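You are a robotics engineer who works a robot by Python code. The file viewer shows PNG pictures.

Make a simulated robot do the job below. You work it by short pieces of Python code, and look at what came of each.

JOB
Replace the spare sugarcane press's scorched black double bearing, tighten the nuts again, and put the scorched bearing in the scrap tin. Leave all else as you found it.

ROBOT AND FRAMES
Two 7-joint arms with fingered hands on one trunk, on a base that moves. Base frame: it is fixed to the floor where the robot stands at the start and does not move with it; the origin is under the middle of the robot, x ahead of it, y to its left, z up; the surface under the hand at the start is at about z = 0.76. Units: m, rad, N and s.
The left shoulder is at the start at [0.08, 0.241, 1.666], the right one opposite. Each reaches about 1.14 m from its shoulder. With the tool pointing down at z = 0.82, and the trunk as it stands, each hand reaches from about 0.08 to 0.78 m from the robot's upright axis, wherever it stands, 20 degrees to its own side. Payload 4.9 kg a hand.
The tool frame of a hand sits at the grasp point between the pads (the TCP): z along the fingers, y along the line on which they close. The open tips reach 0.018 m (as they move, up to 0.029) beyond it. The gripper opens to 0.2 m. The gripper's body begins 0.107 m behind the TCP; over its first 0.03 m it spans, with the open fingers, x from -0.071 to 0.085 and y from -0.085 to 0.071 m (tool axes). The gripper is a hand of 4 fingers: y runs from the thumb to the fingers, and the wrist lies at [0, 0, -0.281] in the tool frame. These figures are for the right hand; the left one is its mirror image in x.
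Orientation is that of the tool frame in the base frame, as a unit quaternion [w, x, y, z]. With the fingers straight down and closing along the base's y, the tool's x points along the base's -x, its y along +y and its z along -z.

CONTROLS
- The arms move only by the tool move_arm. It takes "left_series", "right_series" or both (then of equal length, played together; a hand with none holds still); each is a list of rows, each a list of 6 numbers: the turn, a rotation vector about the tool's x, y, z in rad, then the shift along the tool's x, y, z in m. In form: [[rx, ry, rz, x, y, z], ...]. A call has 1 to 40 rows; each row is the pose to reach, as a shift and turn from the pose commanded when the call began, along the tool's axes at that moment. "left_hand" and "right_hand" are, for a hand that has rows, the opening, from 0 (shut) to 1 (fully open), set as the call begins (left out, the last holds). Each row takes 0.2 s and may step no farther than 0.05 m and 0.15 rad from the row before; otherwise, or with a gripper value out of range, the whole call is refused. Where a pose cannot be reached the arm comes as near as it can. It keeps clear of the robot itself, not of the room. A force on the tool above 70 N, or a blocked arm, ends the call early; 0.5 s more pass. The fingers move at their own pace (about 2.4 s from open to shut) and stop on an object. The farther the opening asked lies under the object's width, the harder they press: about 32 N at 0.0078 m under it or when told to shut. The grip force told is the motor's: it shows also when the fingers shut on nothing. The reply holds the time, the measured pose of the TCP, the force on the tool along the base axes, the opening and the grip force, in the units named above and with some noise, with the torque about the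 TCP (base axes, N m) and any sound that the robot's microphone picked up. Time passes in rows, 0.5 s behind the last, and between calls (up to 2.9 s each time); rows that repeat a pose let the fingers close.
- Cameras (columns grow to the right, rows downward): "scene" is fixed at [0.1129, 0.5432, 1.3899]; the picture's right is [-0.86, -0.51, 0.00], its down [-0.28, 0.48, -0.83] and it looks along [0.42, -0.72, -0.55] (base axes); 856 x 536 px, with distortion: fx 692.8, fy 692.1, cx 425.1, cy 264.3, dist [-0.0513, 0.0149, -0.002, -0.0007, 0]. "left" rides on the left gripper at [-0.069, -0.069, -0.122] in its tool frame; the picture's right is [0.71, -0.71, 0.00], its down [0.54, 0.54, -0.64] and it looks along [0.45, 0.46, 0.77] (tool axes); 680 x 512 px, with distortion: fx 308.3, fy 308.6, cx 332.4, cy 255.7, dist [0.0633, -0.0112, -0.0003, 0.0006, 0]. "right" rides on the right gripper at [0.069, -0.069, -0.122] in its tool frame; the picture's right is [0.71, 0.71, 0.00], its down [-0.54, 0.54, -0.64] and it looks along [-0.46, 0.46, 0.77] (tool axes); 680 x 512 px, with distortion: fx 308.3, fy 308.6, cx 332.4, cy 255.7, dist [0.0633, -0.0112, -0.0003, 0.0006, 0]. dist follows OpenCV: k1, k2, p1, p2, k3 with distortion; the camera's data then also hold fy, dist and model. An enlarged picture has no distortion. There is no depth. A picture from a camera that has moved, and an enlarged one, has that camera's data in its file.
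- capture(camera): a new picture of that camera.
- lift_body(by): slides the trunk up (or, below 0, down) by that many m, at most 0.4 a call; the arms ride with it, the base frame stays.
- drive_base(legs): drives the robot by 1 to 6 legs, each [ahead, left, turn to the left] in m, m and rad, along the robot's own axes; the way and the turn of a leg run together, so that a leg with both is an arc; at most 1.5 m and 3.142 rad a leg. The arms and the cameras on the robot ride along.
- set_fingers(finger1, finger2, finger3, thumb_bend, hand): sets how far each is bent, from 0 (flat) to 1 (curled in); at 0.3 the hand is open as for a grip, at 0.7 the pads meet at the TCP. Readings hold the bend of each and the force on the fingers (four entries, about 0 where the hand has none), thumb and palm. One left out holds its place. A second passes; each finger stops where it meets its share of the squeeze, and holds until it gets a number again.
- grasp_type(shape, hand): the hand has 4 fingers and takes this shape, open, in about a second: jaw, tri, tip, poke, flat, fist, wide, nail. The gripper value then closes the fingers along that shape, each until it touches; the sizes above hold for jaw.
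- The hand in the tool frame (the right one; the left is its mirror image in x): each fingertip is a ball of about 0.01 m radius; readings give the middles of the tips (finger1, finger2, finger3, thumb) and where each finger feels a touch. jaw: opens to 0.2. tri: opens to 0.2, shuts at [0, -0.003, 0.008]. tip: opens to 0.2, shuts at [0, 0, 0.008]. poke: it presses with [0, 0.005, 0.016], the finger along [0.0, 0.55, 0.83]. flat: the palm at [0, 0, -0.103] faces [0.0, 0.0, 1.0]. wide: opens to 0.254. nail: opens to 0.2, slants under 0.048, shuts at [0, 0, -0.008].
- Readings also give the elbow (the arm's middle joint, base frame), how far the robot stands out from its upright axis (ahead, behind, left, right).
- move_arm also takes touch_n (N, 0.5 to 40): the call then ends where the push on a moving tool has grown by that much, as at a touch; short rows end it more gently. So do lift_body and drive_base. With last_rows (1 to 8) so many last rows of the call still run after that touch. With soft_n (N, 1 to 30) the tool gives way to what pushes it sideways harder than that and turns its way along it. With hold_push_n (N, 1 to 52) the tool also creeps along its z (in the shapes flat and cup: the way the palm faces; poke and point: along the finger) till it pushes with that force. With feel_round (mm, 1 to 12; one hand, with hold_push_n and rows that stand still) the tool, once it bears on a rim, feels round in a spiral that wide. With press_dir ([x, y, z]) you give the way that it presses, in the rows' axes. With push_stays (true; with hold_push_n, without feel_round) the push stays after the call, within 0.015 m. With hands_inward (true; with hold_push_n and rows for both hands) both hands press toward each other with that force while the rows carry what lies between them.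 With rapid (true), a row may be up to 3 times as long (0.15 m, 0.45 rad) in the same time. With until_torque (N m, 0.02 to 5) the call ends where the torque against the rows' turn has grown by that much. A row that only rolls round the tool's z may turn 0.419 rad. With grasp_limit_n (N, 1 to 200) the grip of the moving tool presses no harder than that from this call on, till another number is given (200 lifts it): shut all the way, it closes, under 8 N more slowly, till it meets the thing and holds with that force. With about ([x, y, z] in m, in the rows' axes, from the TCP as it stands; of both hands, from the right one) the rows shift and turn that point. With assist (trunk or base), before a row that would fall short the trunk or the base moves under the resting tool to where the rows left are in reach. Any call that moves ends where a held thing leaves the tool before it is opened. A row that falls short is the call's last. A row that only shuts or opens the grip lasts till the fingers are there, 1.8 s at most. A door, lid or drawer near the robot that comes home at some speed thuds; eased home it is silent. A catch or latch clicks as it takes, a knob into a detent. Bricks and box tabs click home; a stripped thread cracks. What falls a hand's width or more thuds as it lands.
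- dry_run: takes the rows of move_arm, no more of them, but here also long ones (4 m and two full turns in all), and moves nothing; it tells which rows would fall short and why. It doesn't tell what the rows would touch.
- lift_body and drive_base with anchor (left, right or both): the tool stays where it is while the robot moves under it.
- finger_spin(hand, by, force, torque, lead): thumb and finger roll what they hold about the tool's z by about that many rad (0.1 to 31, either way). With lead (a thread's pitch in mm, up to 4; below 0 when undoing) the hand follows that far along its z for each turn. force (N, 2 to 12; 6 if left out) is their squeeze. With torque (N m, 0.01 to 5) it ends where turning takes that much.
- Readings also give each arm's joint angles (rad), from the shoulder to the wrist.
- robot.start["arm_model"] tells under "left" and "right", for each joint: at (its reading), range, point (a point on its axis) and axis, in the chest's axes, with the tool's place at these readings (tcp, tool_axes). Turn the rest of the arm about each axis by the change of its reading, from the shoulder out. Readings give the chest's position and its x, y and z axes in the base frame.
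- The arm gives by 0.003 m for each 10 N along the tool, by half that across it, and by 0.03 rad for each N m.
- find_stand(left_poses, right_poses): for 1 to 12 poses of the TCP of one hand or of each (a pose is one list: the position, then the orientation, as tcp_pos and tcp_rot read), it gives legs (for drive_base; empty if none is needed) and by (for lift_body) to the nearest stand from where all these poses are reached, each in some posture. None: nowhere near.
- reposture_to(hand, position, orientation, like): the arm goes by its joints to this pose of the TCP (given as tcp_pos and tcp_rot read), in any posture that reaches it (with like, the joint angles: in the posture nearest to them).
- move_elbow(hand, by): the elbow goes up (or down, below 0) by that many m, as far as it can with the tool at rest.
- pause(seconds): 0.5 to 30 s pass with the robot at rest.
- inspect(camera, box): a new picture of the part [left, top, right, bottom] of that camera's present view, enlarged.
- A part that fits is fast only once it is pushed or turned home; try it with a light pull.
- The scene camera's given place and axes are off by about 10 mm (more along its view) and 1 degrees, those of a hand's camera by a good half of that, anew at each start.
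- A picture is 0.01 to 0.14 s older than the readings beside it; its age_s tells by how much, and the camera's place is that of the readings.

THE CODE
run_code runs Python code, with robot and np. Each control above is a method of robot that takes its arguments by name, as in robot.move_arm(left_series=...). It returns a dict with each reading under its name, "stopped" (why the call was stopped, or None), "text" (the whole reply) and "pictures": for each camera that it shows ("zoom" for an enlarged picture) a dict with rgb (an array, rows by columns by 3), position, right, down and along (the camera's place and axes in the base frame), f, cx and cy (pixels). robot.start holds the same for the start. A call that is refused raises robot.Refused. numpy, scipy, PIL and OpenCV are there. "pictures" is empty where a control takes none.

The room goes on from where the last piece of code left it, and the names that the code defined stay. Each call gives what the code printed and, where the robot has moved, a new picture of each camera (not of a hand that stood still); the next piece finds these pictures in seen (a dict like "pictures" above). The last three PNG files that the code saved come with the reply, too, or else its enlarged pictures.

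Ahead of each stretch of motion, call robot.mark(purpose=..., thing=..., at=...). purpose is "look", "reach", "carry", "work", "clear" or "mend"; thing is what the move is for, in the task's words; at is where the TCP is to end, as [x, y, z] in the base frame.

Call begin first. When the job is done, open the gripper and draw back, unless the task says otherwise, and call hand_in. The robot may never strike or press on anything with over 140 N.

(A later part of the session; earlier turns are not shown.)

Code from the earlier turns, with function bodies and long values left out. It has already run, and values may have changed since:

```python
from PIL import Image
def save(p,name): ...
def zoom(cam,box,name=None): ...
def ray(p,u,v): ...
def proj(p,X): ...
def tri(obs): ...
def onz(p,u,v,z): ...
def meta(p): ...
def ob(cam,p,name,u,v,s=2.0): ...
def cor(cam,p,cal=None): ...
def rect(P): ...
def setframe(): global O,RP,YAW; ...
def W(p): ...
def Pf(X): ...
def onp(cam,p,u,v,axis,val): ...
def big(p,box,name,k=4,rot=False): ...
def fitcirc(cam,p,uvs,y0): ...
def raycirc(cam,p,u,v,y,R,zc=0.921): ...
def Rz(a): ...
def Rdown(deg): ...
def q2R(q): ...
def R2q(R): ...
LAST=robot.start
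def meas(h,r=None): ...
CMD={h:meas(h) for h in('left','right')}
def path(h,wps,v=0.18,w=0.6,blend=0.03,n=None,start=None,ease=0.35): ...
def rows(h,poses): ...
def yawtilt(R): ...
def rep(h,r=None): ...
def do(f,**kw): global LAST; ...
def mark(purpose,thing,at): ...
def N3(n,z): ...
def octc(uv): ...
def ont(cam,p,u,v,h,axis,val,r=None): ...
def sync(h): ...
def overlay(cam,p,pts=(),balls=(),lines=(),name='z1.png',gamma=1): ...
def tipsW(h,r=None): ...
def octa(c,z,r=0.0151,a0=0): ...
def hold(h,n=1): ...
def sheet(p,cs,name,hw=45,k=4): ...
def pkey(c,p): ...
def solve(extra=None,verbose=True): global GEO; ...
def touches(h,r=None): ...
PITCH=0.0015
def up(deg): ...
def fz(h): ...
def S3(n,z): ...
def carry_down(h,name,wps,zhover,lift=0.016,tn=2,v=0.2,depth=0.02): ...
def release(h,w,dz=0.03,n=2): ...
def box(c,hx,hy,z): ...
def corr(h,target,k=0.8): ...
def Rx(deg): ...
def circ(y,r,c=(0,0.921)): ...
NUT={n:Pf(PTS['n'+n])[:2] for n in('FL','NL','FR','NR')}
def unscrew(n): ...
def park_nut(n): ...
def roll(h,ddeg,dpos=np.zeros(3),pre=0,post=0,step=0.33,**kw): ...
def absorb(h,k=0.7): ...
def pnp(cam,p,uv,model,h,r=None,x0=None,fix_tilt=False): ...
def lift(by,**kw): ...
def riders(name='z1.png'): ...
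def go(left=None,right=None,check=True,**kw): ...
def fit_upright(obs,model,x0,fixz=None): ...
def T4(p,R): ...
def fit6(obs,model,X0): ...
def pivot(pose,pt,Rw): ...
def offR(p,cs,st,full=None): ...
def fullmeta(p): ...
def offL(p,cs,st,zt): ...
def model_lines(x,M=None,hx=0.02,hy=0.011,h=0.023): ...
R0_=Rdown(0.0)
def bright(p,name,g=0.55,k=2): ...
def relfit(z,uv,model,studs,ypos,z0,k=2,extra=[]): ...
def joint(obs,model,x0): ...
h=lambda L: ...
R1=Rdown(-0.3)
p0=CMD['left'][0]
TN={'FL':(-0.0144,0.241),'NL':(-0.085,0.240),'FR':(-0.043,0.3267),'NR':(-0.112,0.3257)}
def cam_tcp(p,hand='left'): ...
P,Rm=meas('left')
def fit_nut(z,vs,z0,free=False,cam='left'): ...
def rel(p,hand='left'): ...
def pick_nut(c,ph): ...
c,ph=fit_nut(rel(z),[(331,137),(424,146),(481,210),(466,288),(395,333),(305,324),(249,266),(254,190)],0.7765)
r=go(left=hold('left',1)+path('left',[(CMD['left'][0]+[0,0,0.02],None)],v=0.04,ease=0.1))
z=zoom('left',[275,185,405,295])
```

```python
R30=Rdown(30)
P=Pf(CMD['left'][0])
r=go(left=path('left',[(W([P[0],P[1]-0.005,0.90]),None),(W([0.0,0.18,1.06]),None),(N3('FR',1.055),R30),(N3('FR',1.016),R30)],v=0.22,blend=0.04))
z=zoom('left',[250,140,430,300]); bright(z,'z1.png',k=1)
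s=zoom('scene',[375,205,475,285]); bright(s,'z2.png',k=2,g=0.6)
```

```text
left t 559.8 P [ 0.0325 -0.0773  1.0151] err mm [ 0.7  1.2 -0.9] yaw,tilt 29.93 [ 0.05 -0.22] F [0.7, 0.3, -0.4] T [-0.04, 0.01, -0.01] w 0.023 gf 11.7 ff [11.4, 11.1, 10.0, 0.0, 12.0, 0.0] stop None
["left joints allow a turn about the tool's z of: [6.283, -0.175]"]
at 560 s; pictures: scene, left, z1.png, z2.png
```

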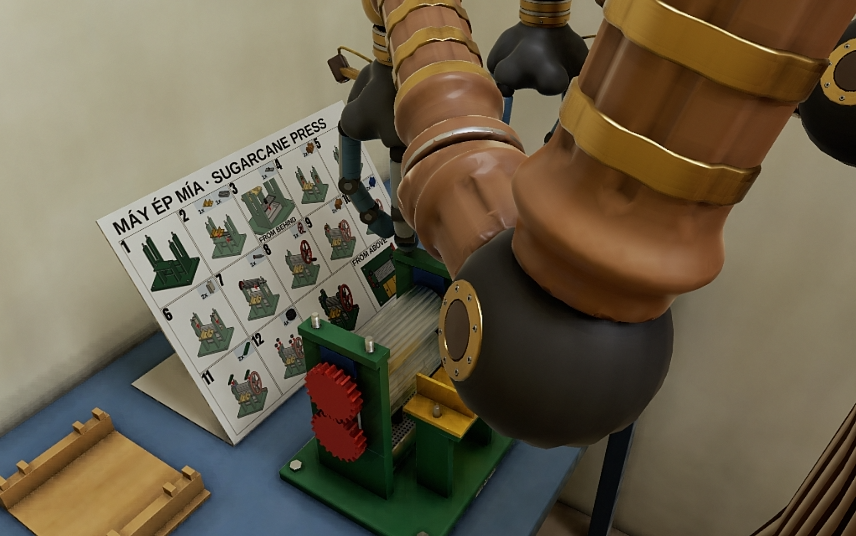

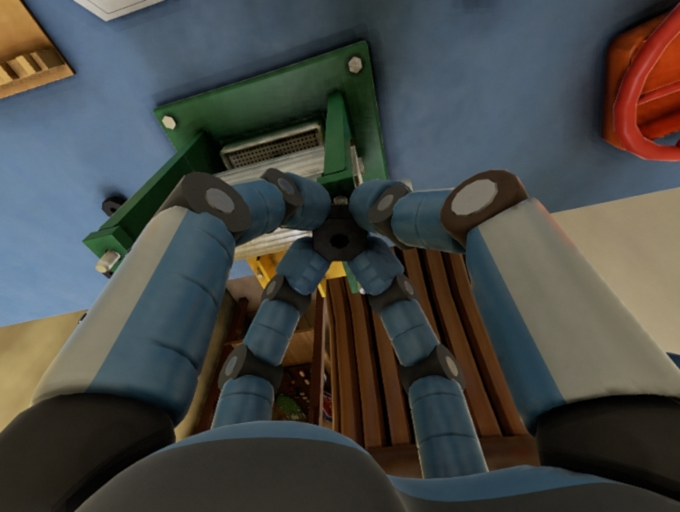

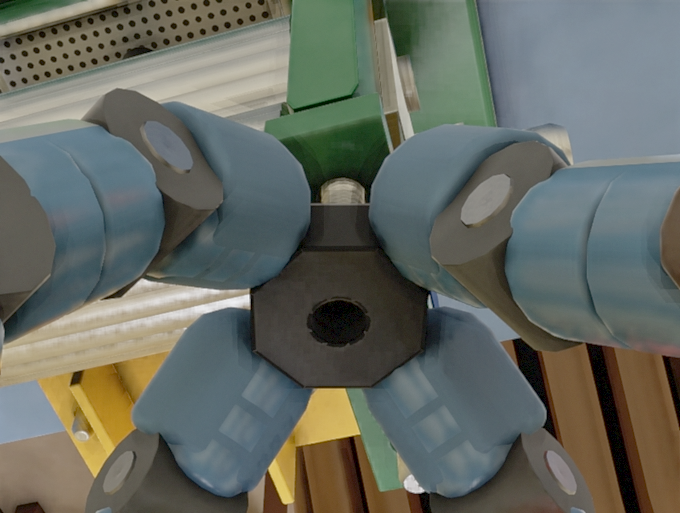

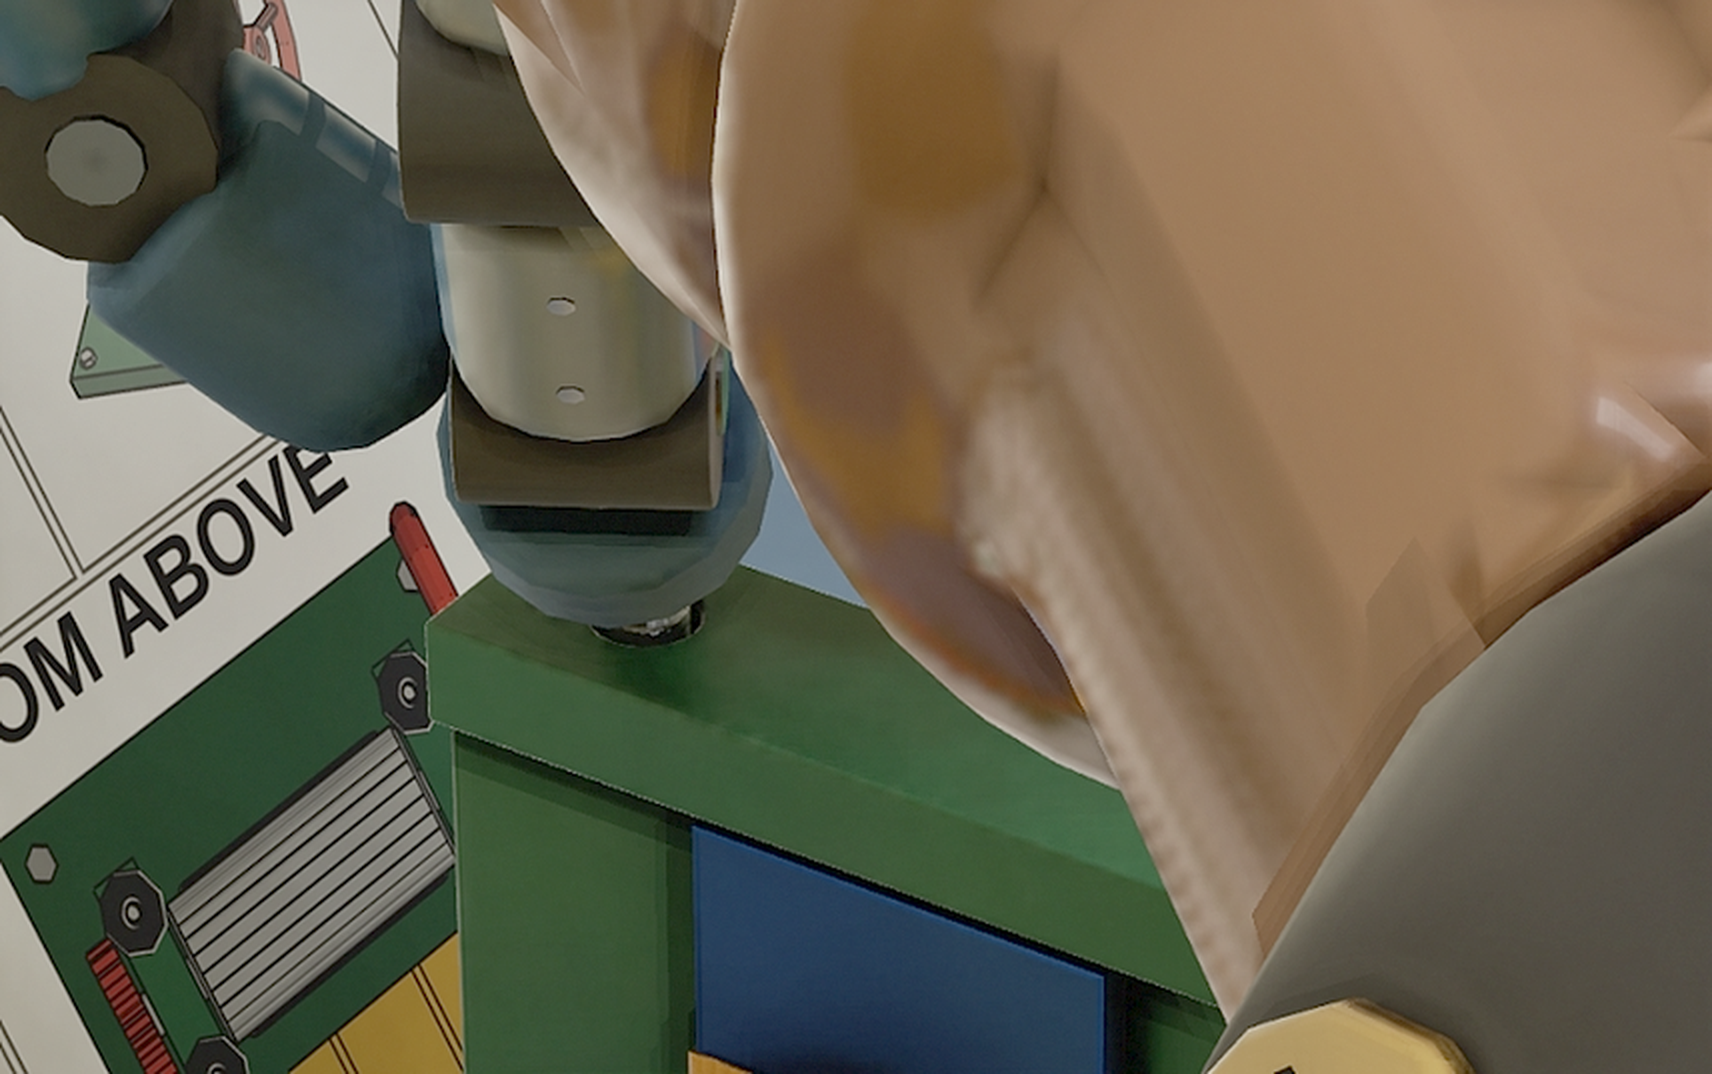

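```python
print(LAST['left_elbow'],LAST['right_elbow'],LAST['left_joint angles'])
z=zoom('left',[285,175,400,262]); q=rel(z)
P=Pf(CMD['left'][0])
tt=np.linspace(0,2*np.pi,40)
def ring(c,zz,r): return [W([c[0]+r*np.cos(t),c[1]+r*np.sin(t),zz]) for t in tt]
overlay('left',q,lines=[ring(NUT['FR'],0.9757,0.0047),ring(NUT['FR'],0.9757,0.004),ring(NUT['FR'],0.9895,0.003),octa(P,P[2]-0.0032,a0=22.5+30),octa(P,P[2]-0.0212,a0=22.5+30)],name='z1.png',gamma=0.55)
Image.open('z1.png').resize((1360,1026),Image.LANCZOS).save('z1.png')
```

```text
[0.1873, 0.3014, 1.1826] [0.0675, -0.0136, 1.2264] [0.833, 0.264, -1.588, 1.967, 0.279, -1.95, 2.909]
at 560 s; pictures: z1.png
```

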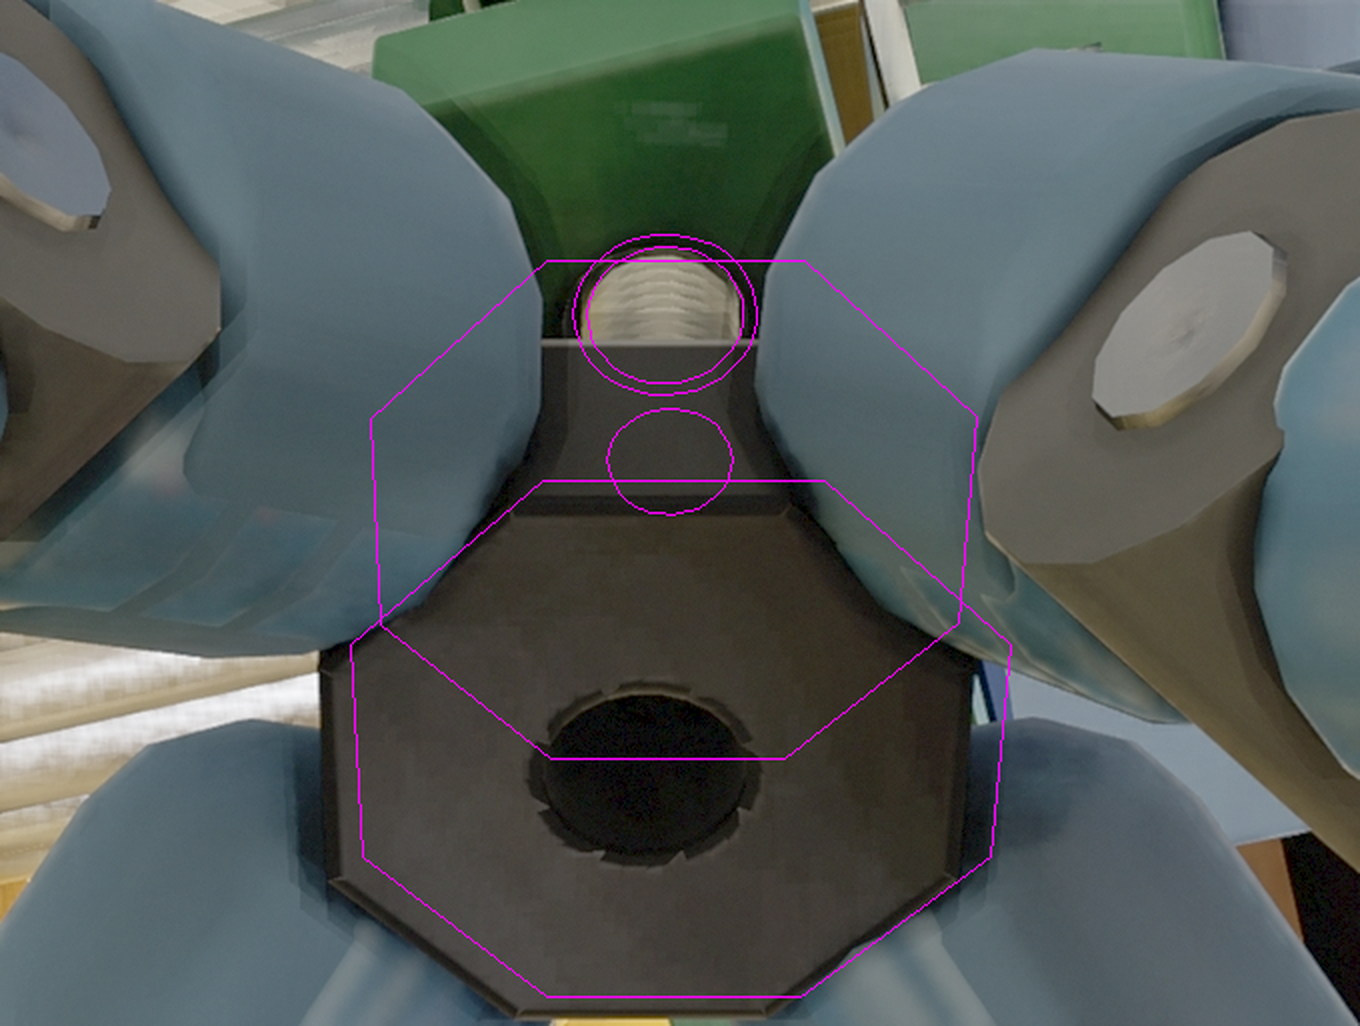

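```python
vs=h([(320,660),(329,882),(514,1019),(770,1019),(961,880),(980,660),(795,497),(505,497)])
for dz in (-0.0045,-0.003,-0.0015):
    c,ph=fit_nut(q,vs,P[2]+dz); print(dz,np.round((c[:2]-P[:2])*1e3,2))
st=onp('left',q,661/2,321/2,2,0.9757); print('stud',np.round((st[:2]-np.array(NUT['FR'][:2]))*1e3,2))
```

```text
nut [ 0.0302 -0.0767  1.0115] flats at -15.1 r 0.0155
-0.0045 [-1.65  1.85]
nut [ 0.0314 -0.077   1.013 ] flats at -15.1 r 0.0153
-0.003 [-0.54  1.58]
nut [ 0.0325 -0.0772  1.0145] flats at -15.1 r 0.0152
-0.0015 [0.57 1.31]
stud [-0.22  0.3 ]
at 560 s; pictures: none, as the robot has not moved
```

```python
AX=N3('FR',0)+RP@np.array([0,-0.0011,0])
def at(z_): return np.array([AX[0],AX[1],z_])
r=go(left=path('left',[(at(1.0135),R30),(at(0.997),R30)],n=10,blend=0.002),touch_n=3)
z=zoom('left',[270,165,410,290]); bright(z,'z1.png',k=1)
```

```text
left t 562.3 P [ 0.0317 -0.0799  0.9995] err mm [0. 0. 0.] yaw,tilt 29.93 [ 0.05 -0.22] F [-0.3, 0.4, -1.2] T [-0.01, 0.01, 0.02] w 0.0235 gf 12.3 ff [11.2, 11.4, 10.5, 0.0, 12.5, 0.0] stop stopped in row 10 (left hand): the force on the tool changed by as much as was asked; the commanded pose now lies on the row's line, as far along as the tool got
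["left joints allow a turn about the tool's z of: [6.283, -0.349]", "stopped in row 10 (left hand): the force on the tool changed by as much as was asked; the commanded pose now lies on the row's line, as far along as the tool got"]
at 562 s; pictures: scene, left, z1.png
```

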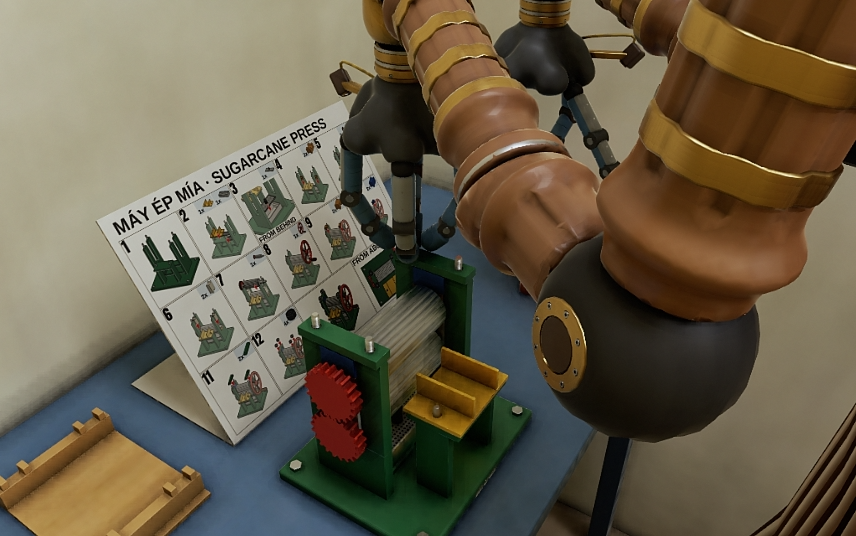

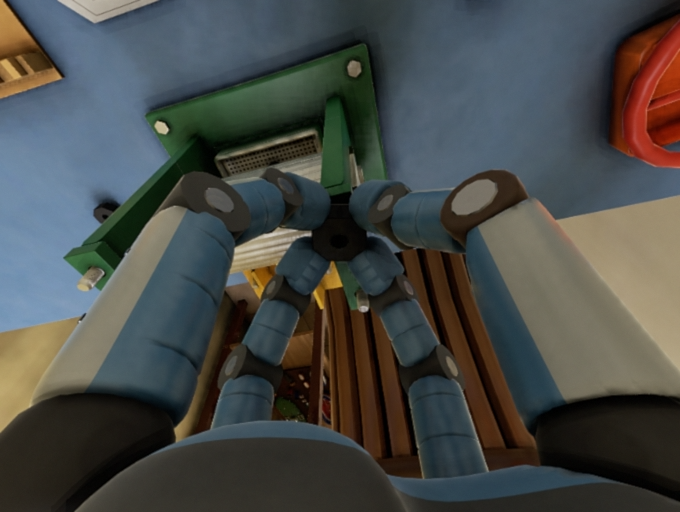

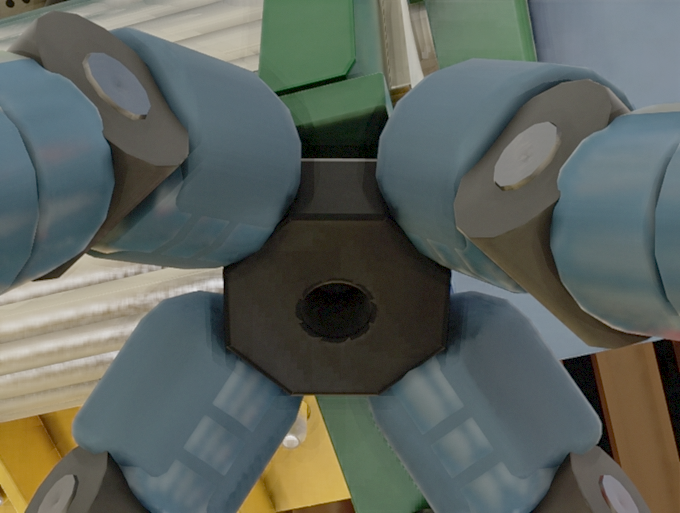

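```python
mark('work','nut',N3('FR',0.996))
r=roll('left',-360,hold_push_n=3,until_torque=0.2)
print([l for l in r['text'].split('\n') if not l.startswith(('right_',))][-12:])
z=zoom('left',[270,165,410,290]); bright(z,'z1.png',k=1)
print(LAST['left_elbow'])
```

```text
left t 567.8 P [ 0.0321 -0.0799  0.9978] err mm [0. 0. 0.] yaw,tilt 29.93 [-0.2  -0.17] F [0.4, -0.1, 2.1] T [0.04, 0.0, 0.02] w 0.0232 gf 11.9 ff [10.5, 11.8, 10.1, 0.1, 11.8, 0.1] stop None
   j7 -2.351 touch [[-0.015, -0.0005, 0.0066], [-0.0009, 0.0137, 0.0081], [0.0129, -0.0001, 0.0071], [-0.0004, -0.0137, 0.0074]]
['left_bend: [0.66, 0.65, 0.66, 0.65]', 'left_finger forces: [10.5, 11.8, 10.1, 0.1, 11.8, 0.1]', 'left_fingertips: [[-0.0216, -0.0002, 0.007], [-0.0017, 0.0211, 0.0076], [0.0201, 0.0002, 0.0068], [-0.0001, -0.021, 0.008]]', 'left_touch: [[-0.015, -0.0005, 0.0066], [-0.0009, 0.0137, 0.0081], [0.0129, -0.0001, 0.0071], [-0.0004, -0.0137, 0.0074]]', 'left_joint angles: [0.246, 1.47, -2.323, 1.941, 1.127, -0.935, -2.351]', 'left_elbow: [0.5185, 0.3187, 1.5372]', "left joints allow a turn about the tool's z of: [0.698, -6.283]", 'trunk travel left (down, up): [-0.632, 0.208]', 'robot x, y, heading: [-0.0016, -0.0023, -0.002]', 'stands out: [0.599, 0.3, 0.399, 0.341]', 'chest position: [0.0058, 0.0003, 1.6149]', 'chest axes: [[1.0, 0.0001, -0.0033], [-0.0001, 1.0, -0.0002], [0.0033, 0.0002, 1.0]]']
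[0.5185, 0.3187, 1.5372]
at 568 s; pictures: scene, z1.png
```

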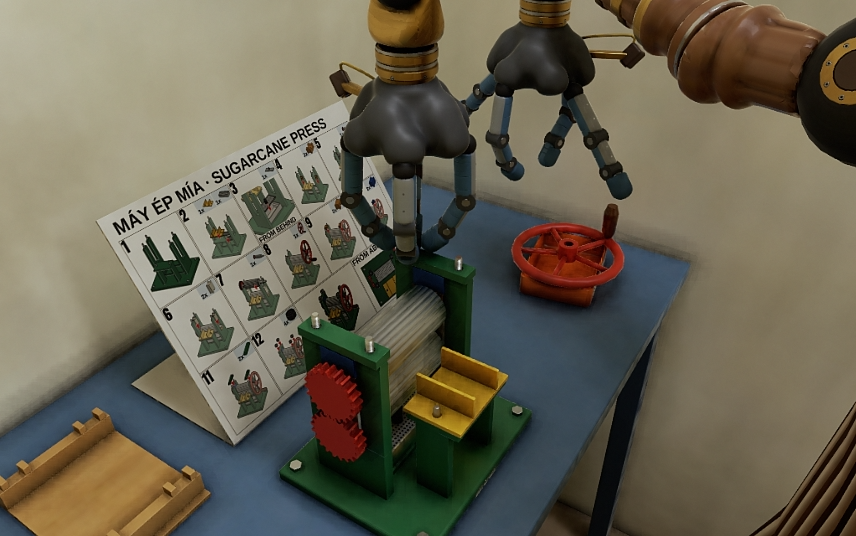

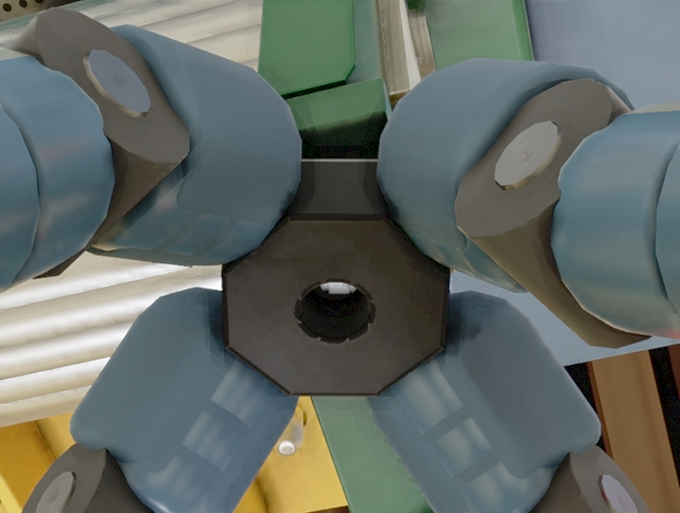

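```python
def rewind(deg,ax,zt,w=0.19):
    p0=CMD['left'][0]
    return roll('left',deg,dpos=np.array([ax[0],ax[1],zt])-p0,pre=2,step=0.38,left_hand=w)
def stroke(deg,tq=0.15,pre=4,step=0.33,**kw):
    return roll('left',deg,dpos=up(deg),pre=pre,step=step,left_hand=0.0,grasp_limit_n=12,until_torque=tq,**kw)
print(PITCH)
AX=N3('FR',0)+RP@np.array([0,-0.0005,0])
r=rewind(360,AX,0.9985)
z=zoom('left',[270,165,410,290]); bright(z,'z1.png',k=1)
r=stroke(-360)
z=zoom('left',[270,165,410,290]); bright(z,'z2.png',k=1)
print(LAST['left_elbow'])
```

```text
0.0015
left t 573.1 P [ 0.0319 -0.0794  0.9974] err mm [ 0.  -0.4 -1.1] yaw,tilt 30.04 [ 0.17 -0.2 ] F [-0.2, -0.4, -0.4] T [0.0, -0.01, -0.02] w 0.0384 gf 0.0 ff [0.0, 0.0, 0.0, 0.0, 0.0, 0.1] stop None
   j7 2.688 touch None
left t 578.9 P [ 0.0331 -0.0785  0.9968] err mm [ 1.2  0.5 -0.2] yaw,tilt 29.93 [-0.14  0.08] F [1.0, -2.8, 0.2] T [-0.06, -0.06, -0.01] w 0.0224 gf 11.9 ff [12.7, 10.1, 10.8, 0.0, 13.9, 0.0] stop None
   j7 -2.349 touch [[-0.0149, -0.0008, 0.0074], [0.0002, 0.0131, 0.0082], [0.0138, -0.0009, 0.0071], [-0.0001, -0.0135, 0.0075]]
[0.5171, 0.3221, 1.5411]
at 579 s; pictures: scene, z1.png, z2.png
```

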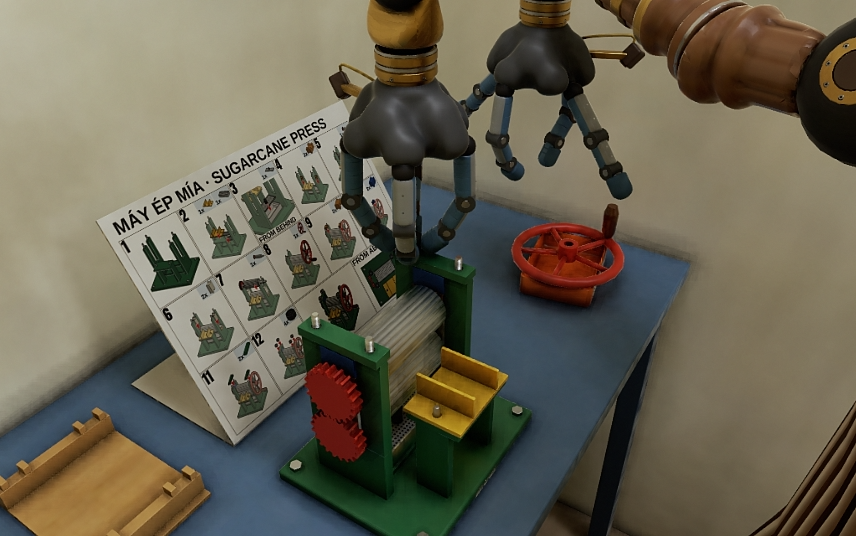

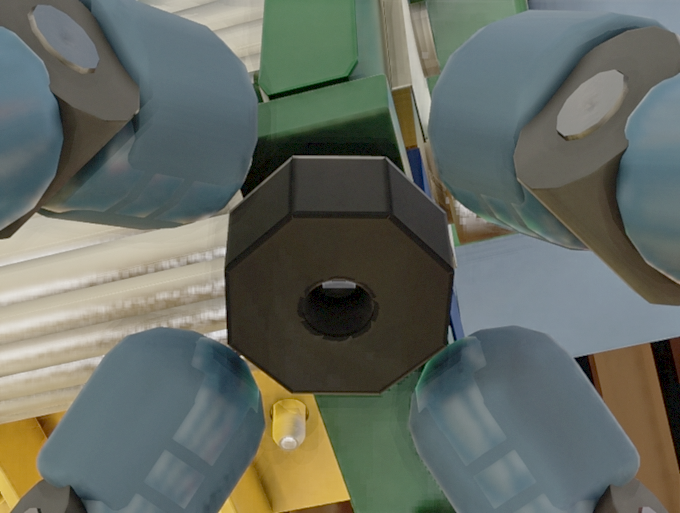

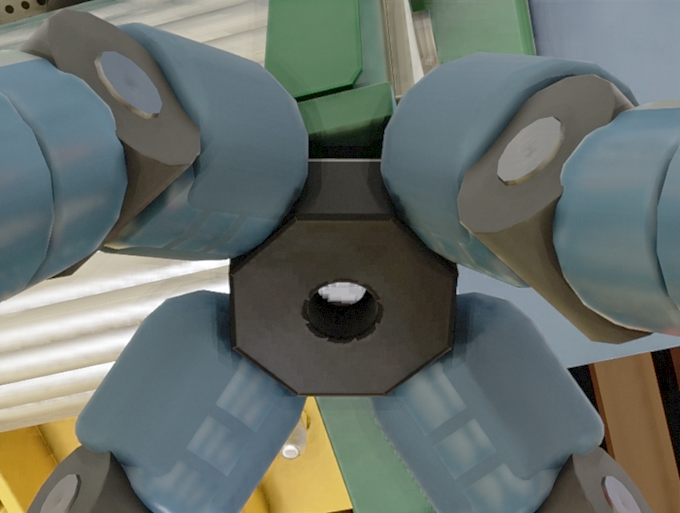

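```python
AX=N3('FR',0)+RP@np.array([0,-0.0008,0])
r=rewind(360,AX,0.9975)
r=stroke(-360,tq=0.15,step=0.25)
z=zoom('left',[270,165,410,290]); bright(z,'z1.png',k=1)
s=zoom('scene',[375,215,475,295]); bright(s,'z2.png',k=1,g=0.6)
print([l for l in r['text'].split('\n') if not l.startswith(('left_','right_','t:','trunk travel','robot x','stands out','chest '))])
```

```text
left t 584.6 P [ 0.0329 -0.0792  0.9985] err mm [1.  0.1 1. ] yaw,tilt 30.29 [ 0.36 -0.03] F [0.4, 0.5, -0.1] T [-0.02, 0.02, 0.0] w 0.0379 gf 0.1 ff [0.0, 0.0, 0.0, 0.1, 0.0, 0.1] stop None
   j7 2.686 touch None
left t 591.6 P [ 0.0318 -0.0803  0.9963] err mm [-0.2 -1.   0.3] yaw,tilt 29.93 [ 0.03 -0.11] F [0.7, -0.8, -0.6] T [-0.02, 0.01, 0.06] w 0.0232 gf 12.2 ff [12.1, 10.4, 11.8, 0.0, 10.7, 0.0] stop None
   j7 -2.36 touch [[-0.0151, -0.0009, 0.008], [-0.0004, 0.0137, 0.0079], [0.0135, 0.0004, 0.0087], [0.0001, -0.0146, 0.0079]]
["left joints allow a turn about the tool's z of: [0.698, -6.283]"]
at 592 s; pictures: scene, z1.png, z2.png
```

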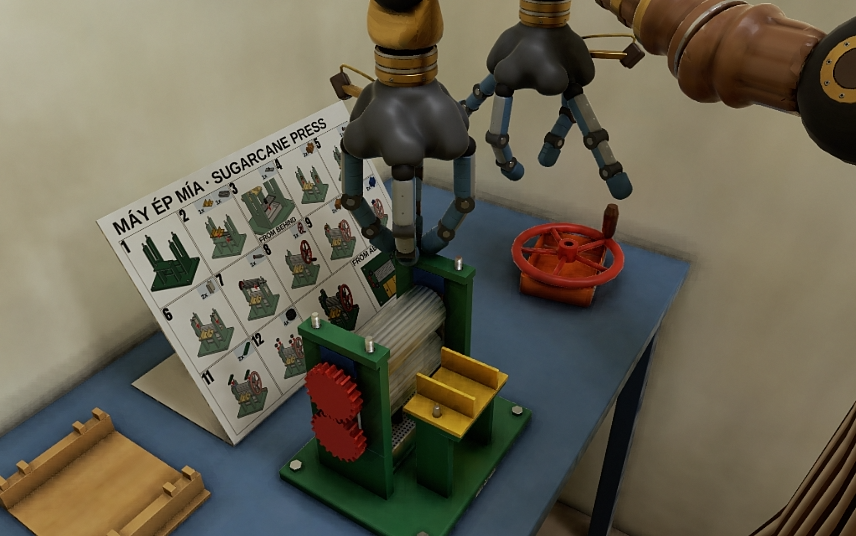

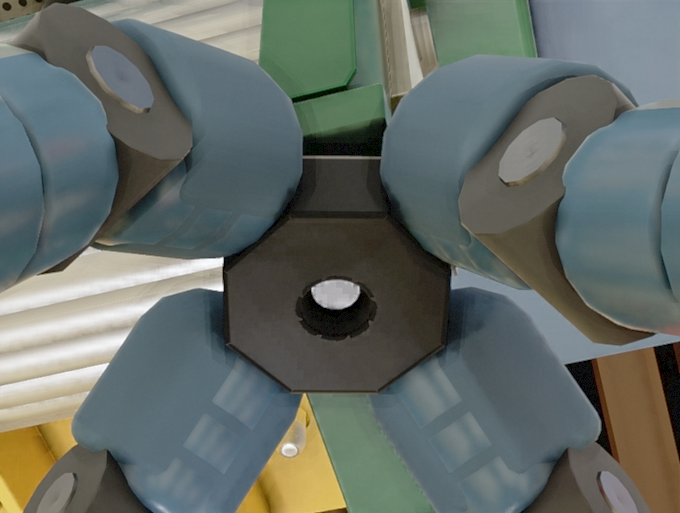

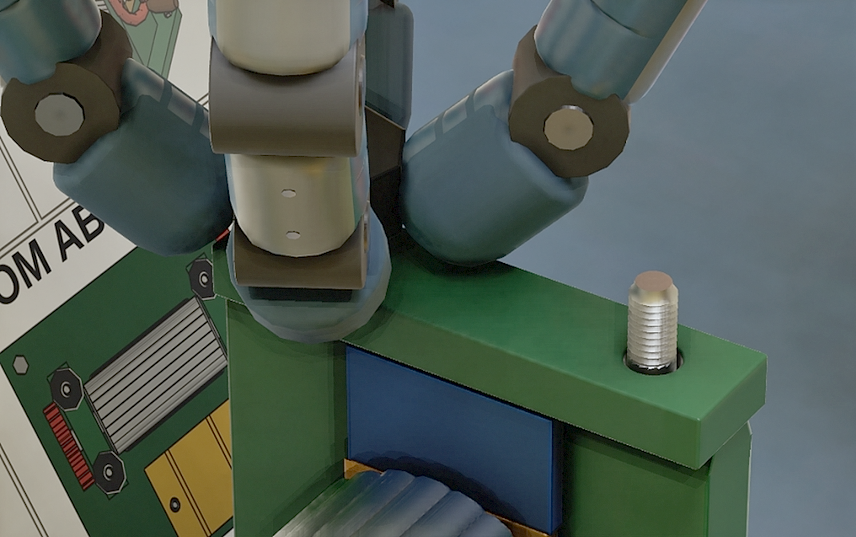

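```python
def extra(r): print([l for l in r['text'].split('\n') if not l.startswith(('left_','right_','t:','trunk travel','robot x','stands out','chest '))])
r=roll('left',-33,step=0.07,post=2,until_torque=0.2); extra(r)
z=zoom('left',[270,165,410,290]); bright(z,'z1.png',k=1)
```

```text
left t 594.1 P [ 0.032  -0.0798  0.9963] err mm [ 0.1 -0.5  0.3] yaw,tilt -2.64 [ 0.11 -0.01] F [-0.1, -0.9, -1.0] T [-0.03, 0.02, 0.1] w 0.0232 gf 12.0 ff [10.8, 10.2, 13.9, 0.0, 10.7, 0.1] stop None
   j7 -2.866 touch [[-0.0158, 0.0003, 0.0075], [-0.0002, 0.0143, 0.0079], [0.014, 0.0006, 0.01], [-0.0001, -0.0147, 0.0074]]
["left joints allow a turn about the tool's z of: [0.175, -6.283]"]
at 594 s; pictures: scene, left, z1.png
```

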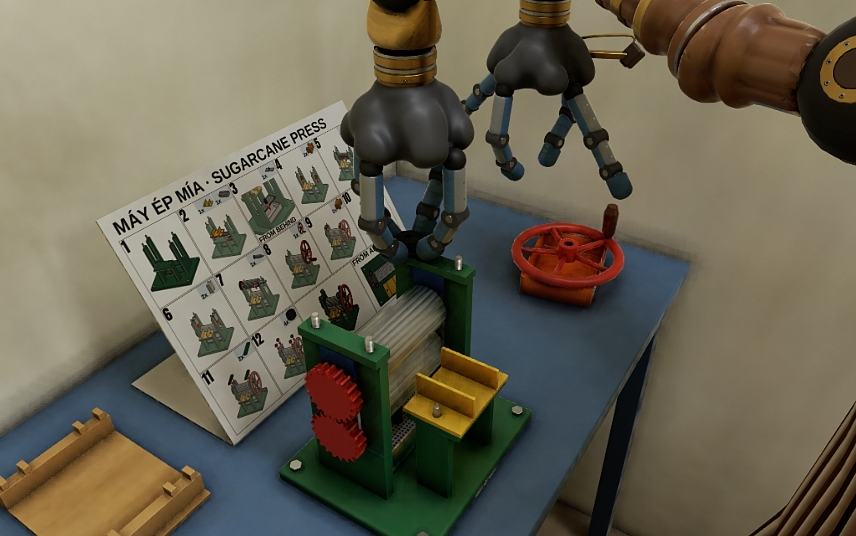

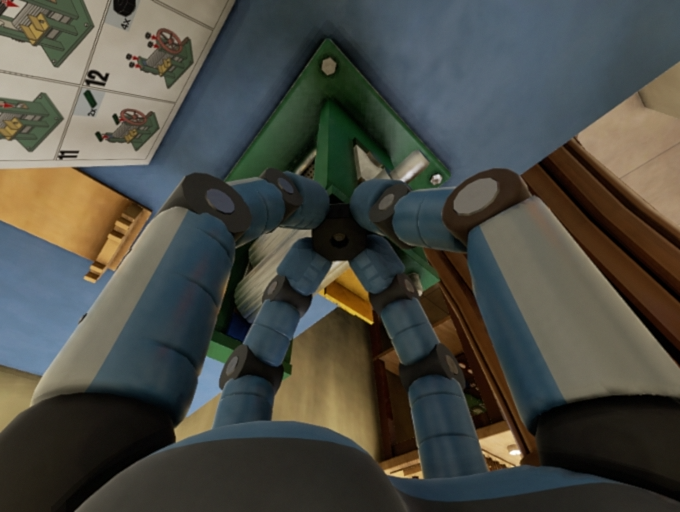

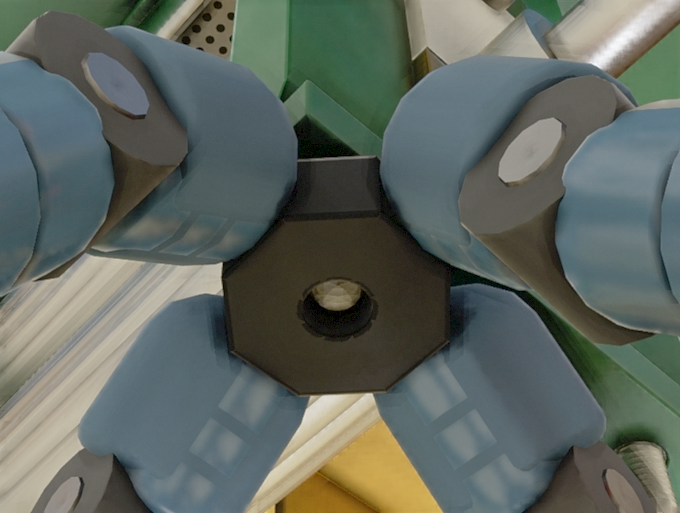

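```python
r=roll('left',-8,step=0.035,post=3,until_torque=0.15); extra(r)
z=zoom('left',[270,165,410,290]); bright(z,'z1.png',k=1)
```

```text
left t 595.9 P [ 0.032  -0.0799  0.9962] err mm [ 0.1 -0.6  0.2] yaw,tilt -10.47 [ 0.34 -0.04] F [0.8, -1.1, -0.7] T [0.0, 0.03, 0.19] w 0.0236 gf 11.7 ff [11.2, 11.0, 14.3, 0.0, 11.5, 0.0] stop None
   j7 -2.99 touch [[-0.0151, 0.0008, 0.0075], [-0.0006, 0.0137, 0.0081], [0.0139, 0.0005, 0.0089], [-0.0004, -0.0141, 0.0083]]
["left joints allow a turn about the tool's z of: [0.0, -6.283]"]
at 596 s; pictures: scene, left, z1.png
```

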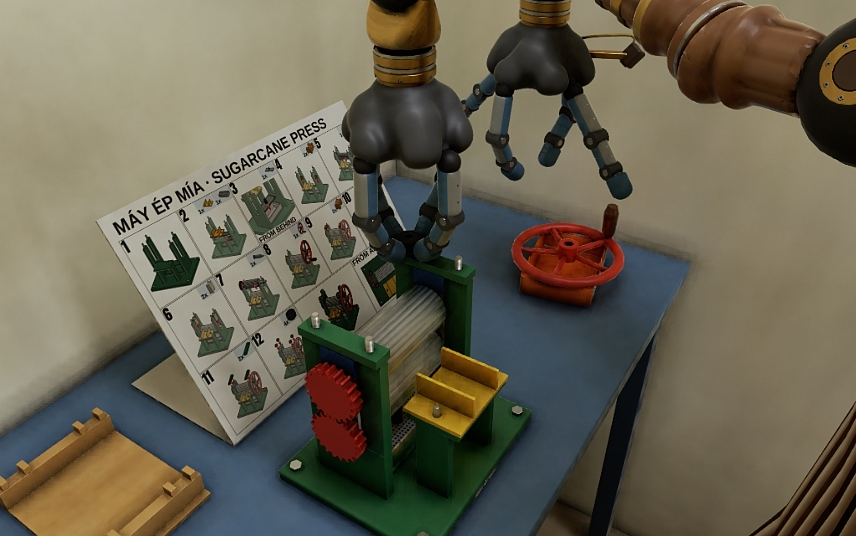

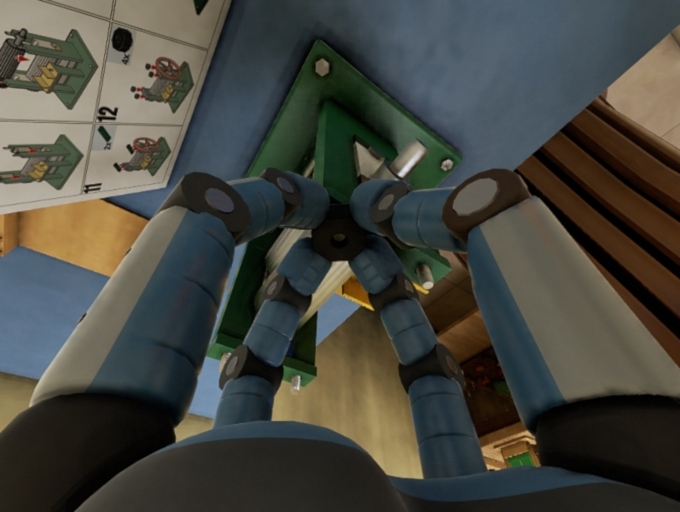

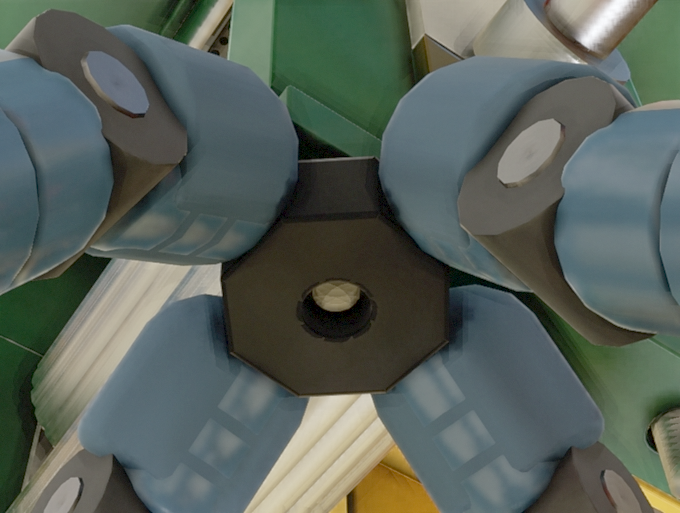

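```python
zb_=zoom('left',[285,195,400,282])
mark('clear','nut',N3('FR',1.04))
r=go(left=hold('left',2),left_hand=0.22)
z=zoom('left',[285,195,400,282])
Image.fromarray(np.hstack([(255*(p['rgb']/255.)**0.5).astype(np.uint8) for p in(zb_,z)])).save('z1.png')
s=zoom('scene',[375,215,455,285]); bright(s,'z2.png',k=1,g=0.5)
```

```text
left t 597.3 P [ 0.0321 -0.0799  0.9962] err mm [ 0.2 -0.6  0.2] yaw,tilt -10.81 [ 0.21 -0.14] F [0.4, -0.8, 0.0] T [-0.01, 0.01, -0.01] w 0.0447 gf 0.0 ff [0.1, 0.0, 0.0, 0.0, 0.0, 0.1] stop None
["left joints allow a turn about the tool's z of: [0.0, -6.283]"]
at 597 s; pictures: scene, left, z1.png, z2.png
```

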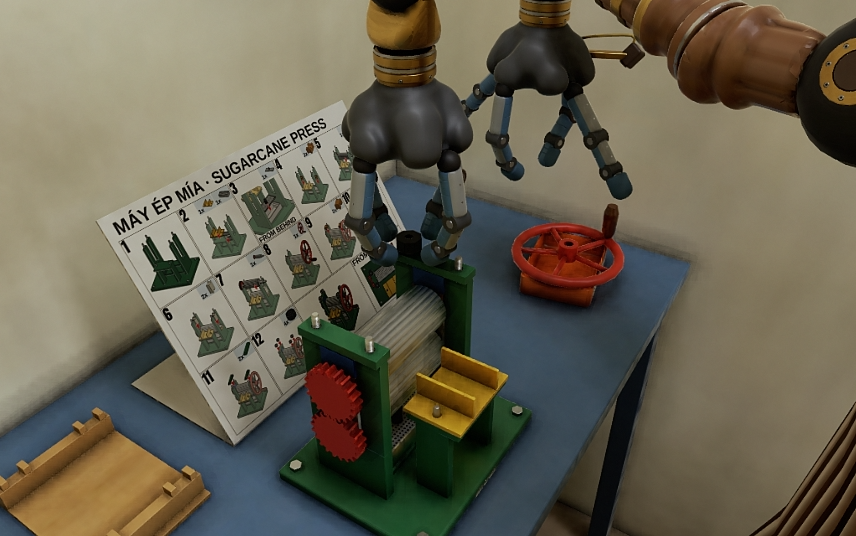

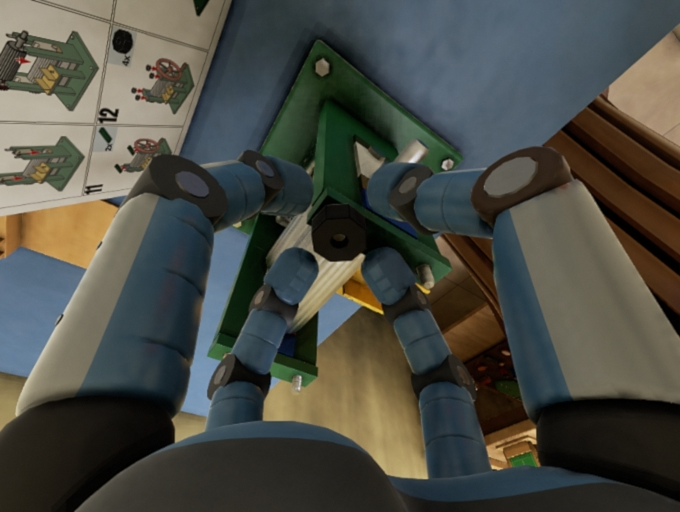

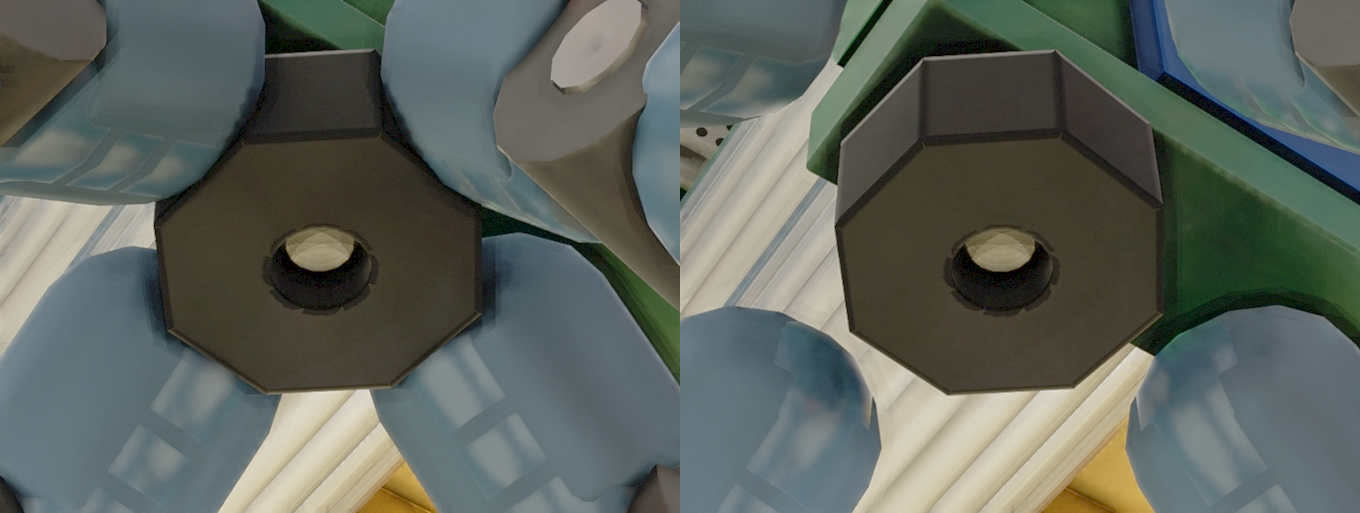

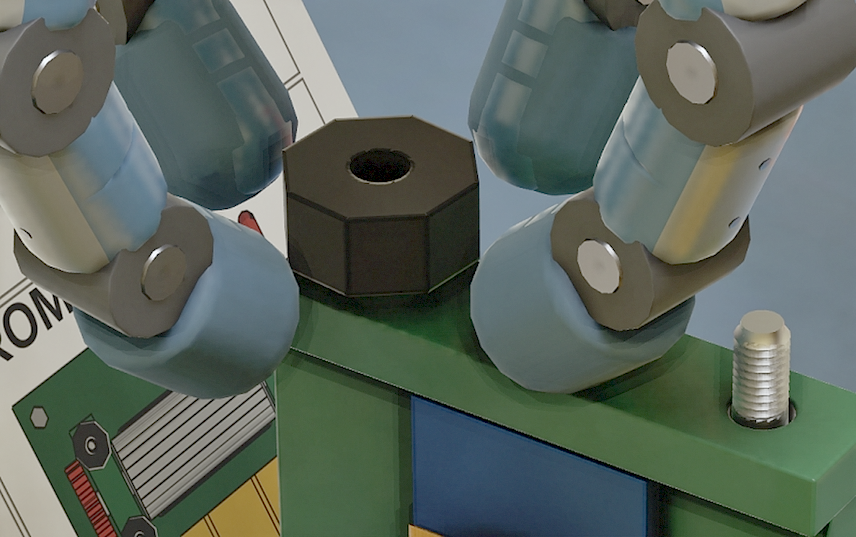

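```python
print(onp('scene',s,381,166,1,-0.0786),onp('scene',s,381,166,0,0.032), onp('scene',s,762,323,1,-0.0786))
import glob,os
fs=sorted(glob.glob('*.png')); print(len(fs),fs[:60])
```

```text
[ 0.0318 -0.0786  0.9938] [ 0.032  -0.0789  0.9935] [-0.032  -0.0786  0.9896]
3 ['z1.png', 'z2.png', 'z3.png']
at 597 s; pictures: none, as the robot has not moved
```

```python
mark('work','nut',N3('FR',0.996))
AX=N3('FR',0)+RP@np.array([0,-0.0003,0])
r=roll('left',49,dpos=np.array([AX[0],AX[1],0.9968])-CMD['left'][0],step=0.3,left_hand=0.19)
r=roll('left',-18,pre=4,step=0.045,post=3,left_hand=0.0,grasp_limit_n=16,until_torque=0.3); extra(r)
z=zoom('left',[285,195,400,282]); bright(z,'z1.png',k=1,g=0.5)
```

```text
left t 598.6 P [ 0.0326 -0.0781  0.9971] err mm [0.7 0.7 0.3] yaw,tilt 38.16 [0.11 0.03] F [0.2, -0.6, 0.1] T [0.05, -0.03, 0.04] w 0.0366 gf 0.1 ff [0.0, 0.1, 0.0, 0.0, 0.0, 0.0] stop None
   j7 -2.232 touch None
left t 603.7 P [ 0.032  -0.079   0.9961] err mm [ 0.1 -0.2 -0.7] yaw,tilt 20.82 [0.21 0.15] F [2.4, -1.6, -0.4] T [-0.08, -0.03, 0.22] w 0.0228 gf 15.9 ff [14.0, 13.5, 14.7, 0.1, 17.9, 0.0] stop None
   j7 -2.501 touch [[-0.0138, -0.0004, 0.0079], [-0.0001, 0.0138, 0.0081], [0.0143, 0.0001, 0.0085], [-0.0006, -0.0148, 0.0073]]
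["left joints allow a turn about the tool's z of: [0.524, -6.283]"]
at 604 s; pictures: scene, left, z1.png
```

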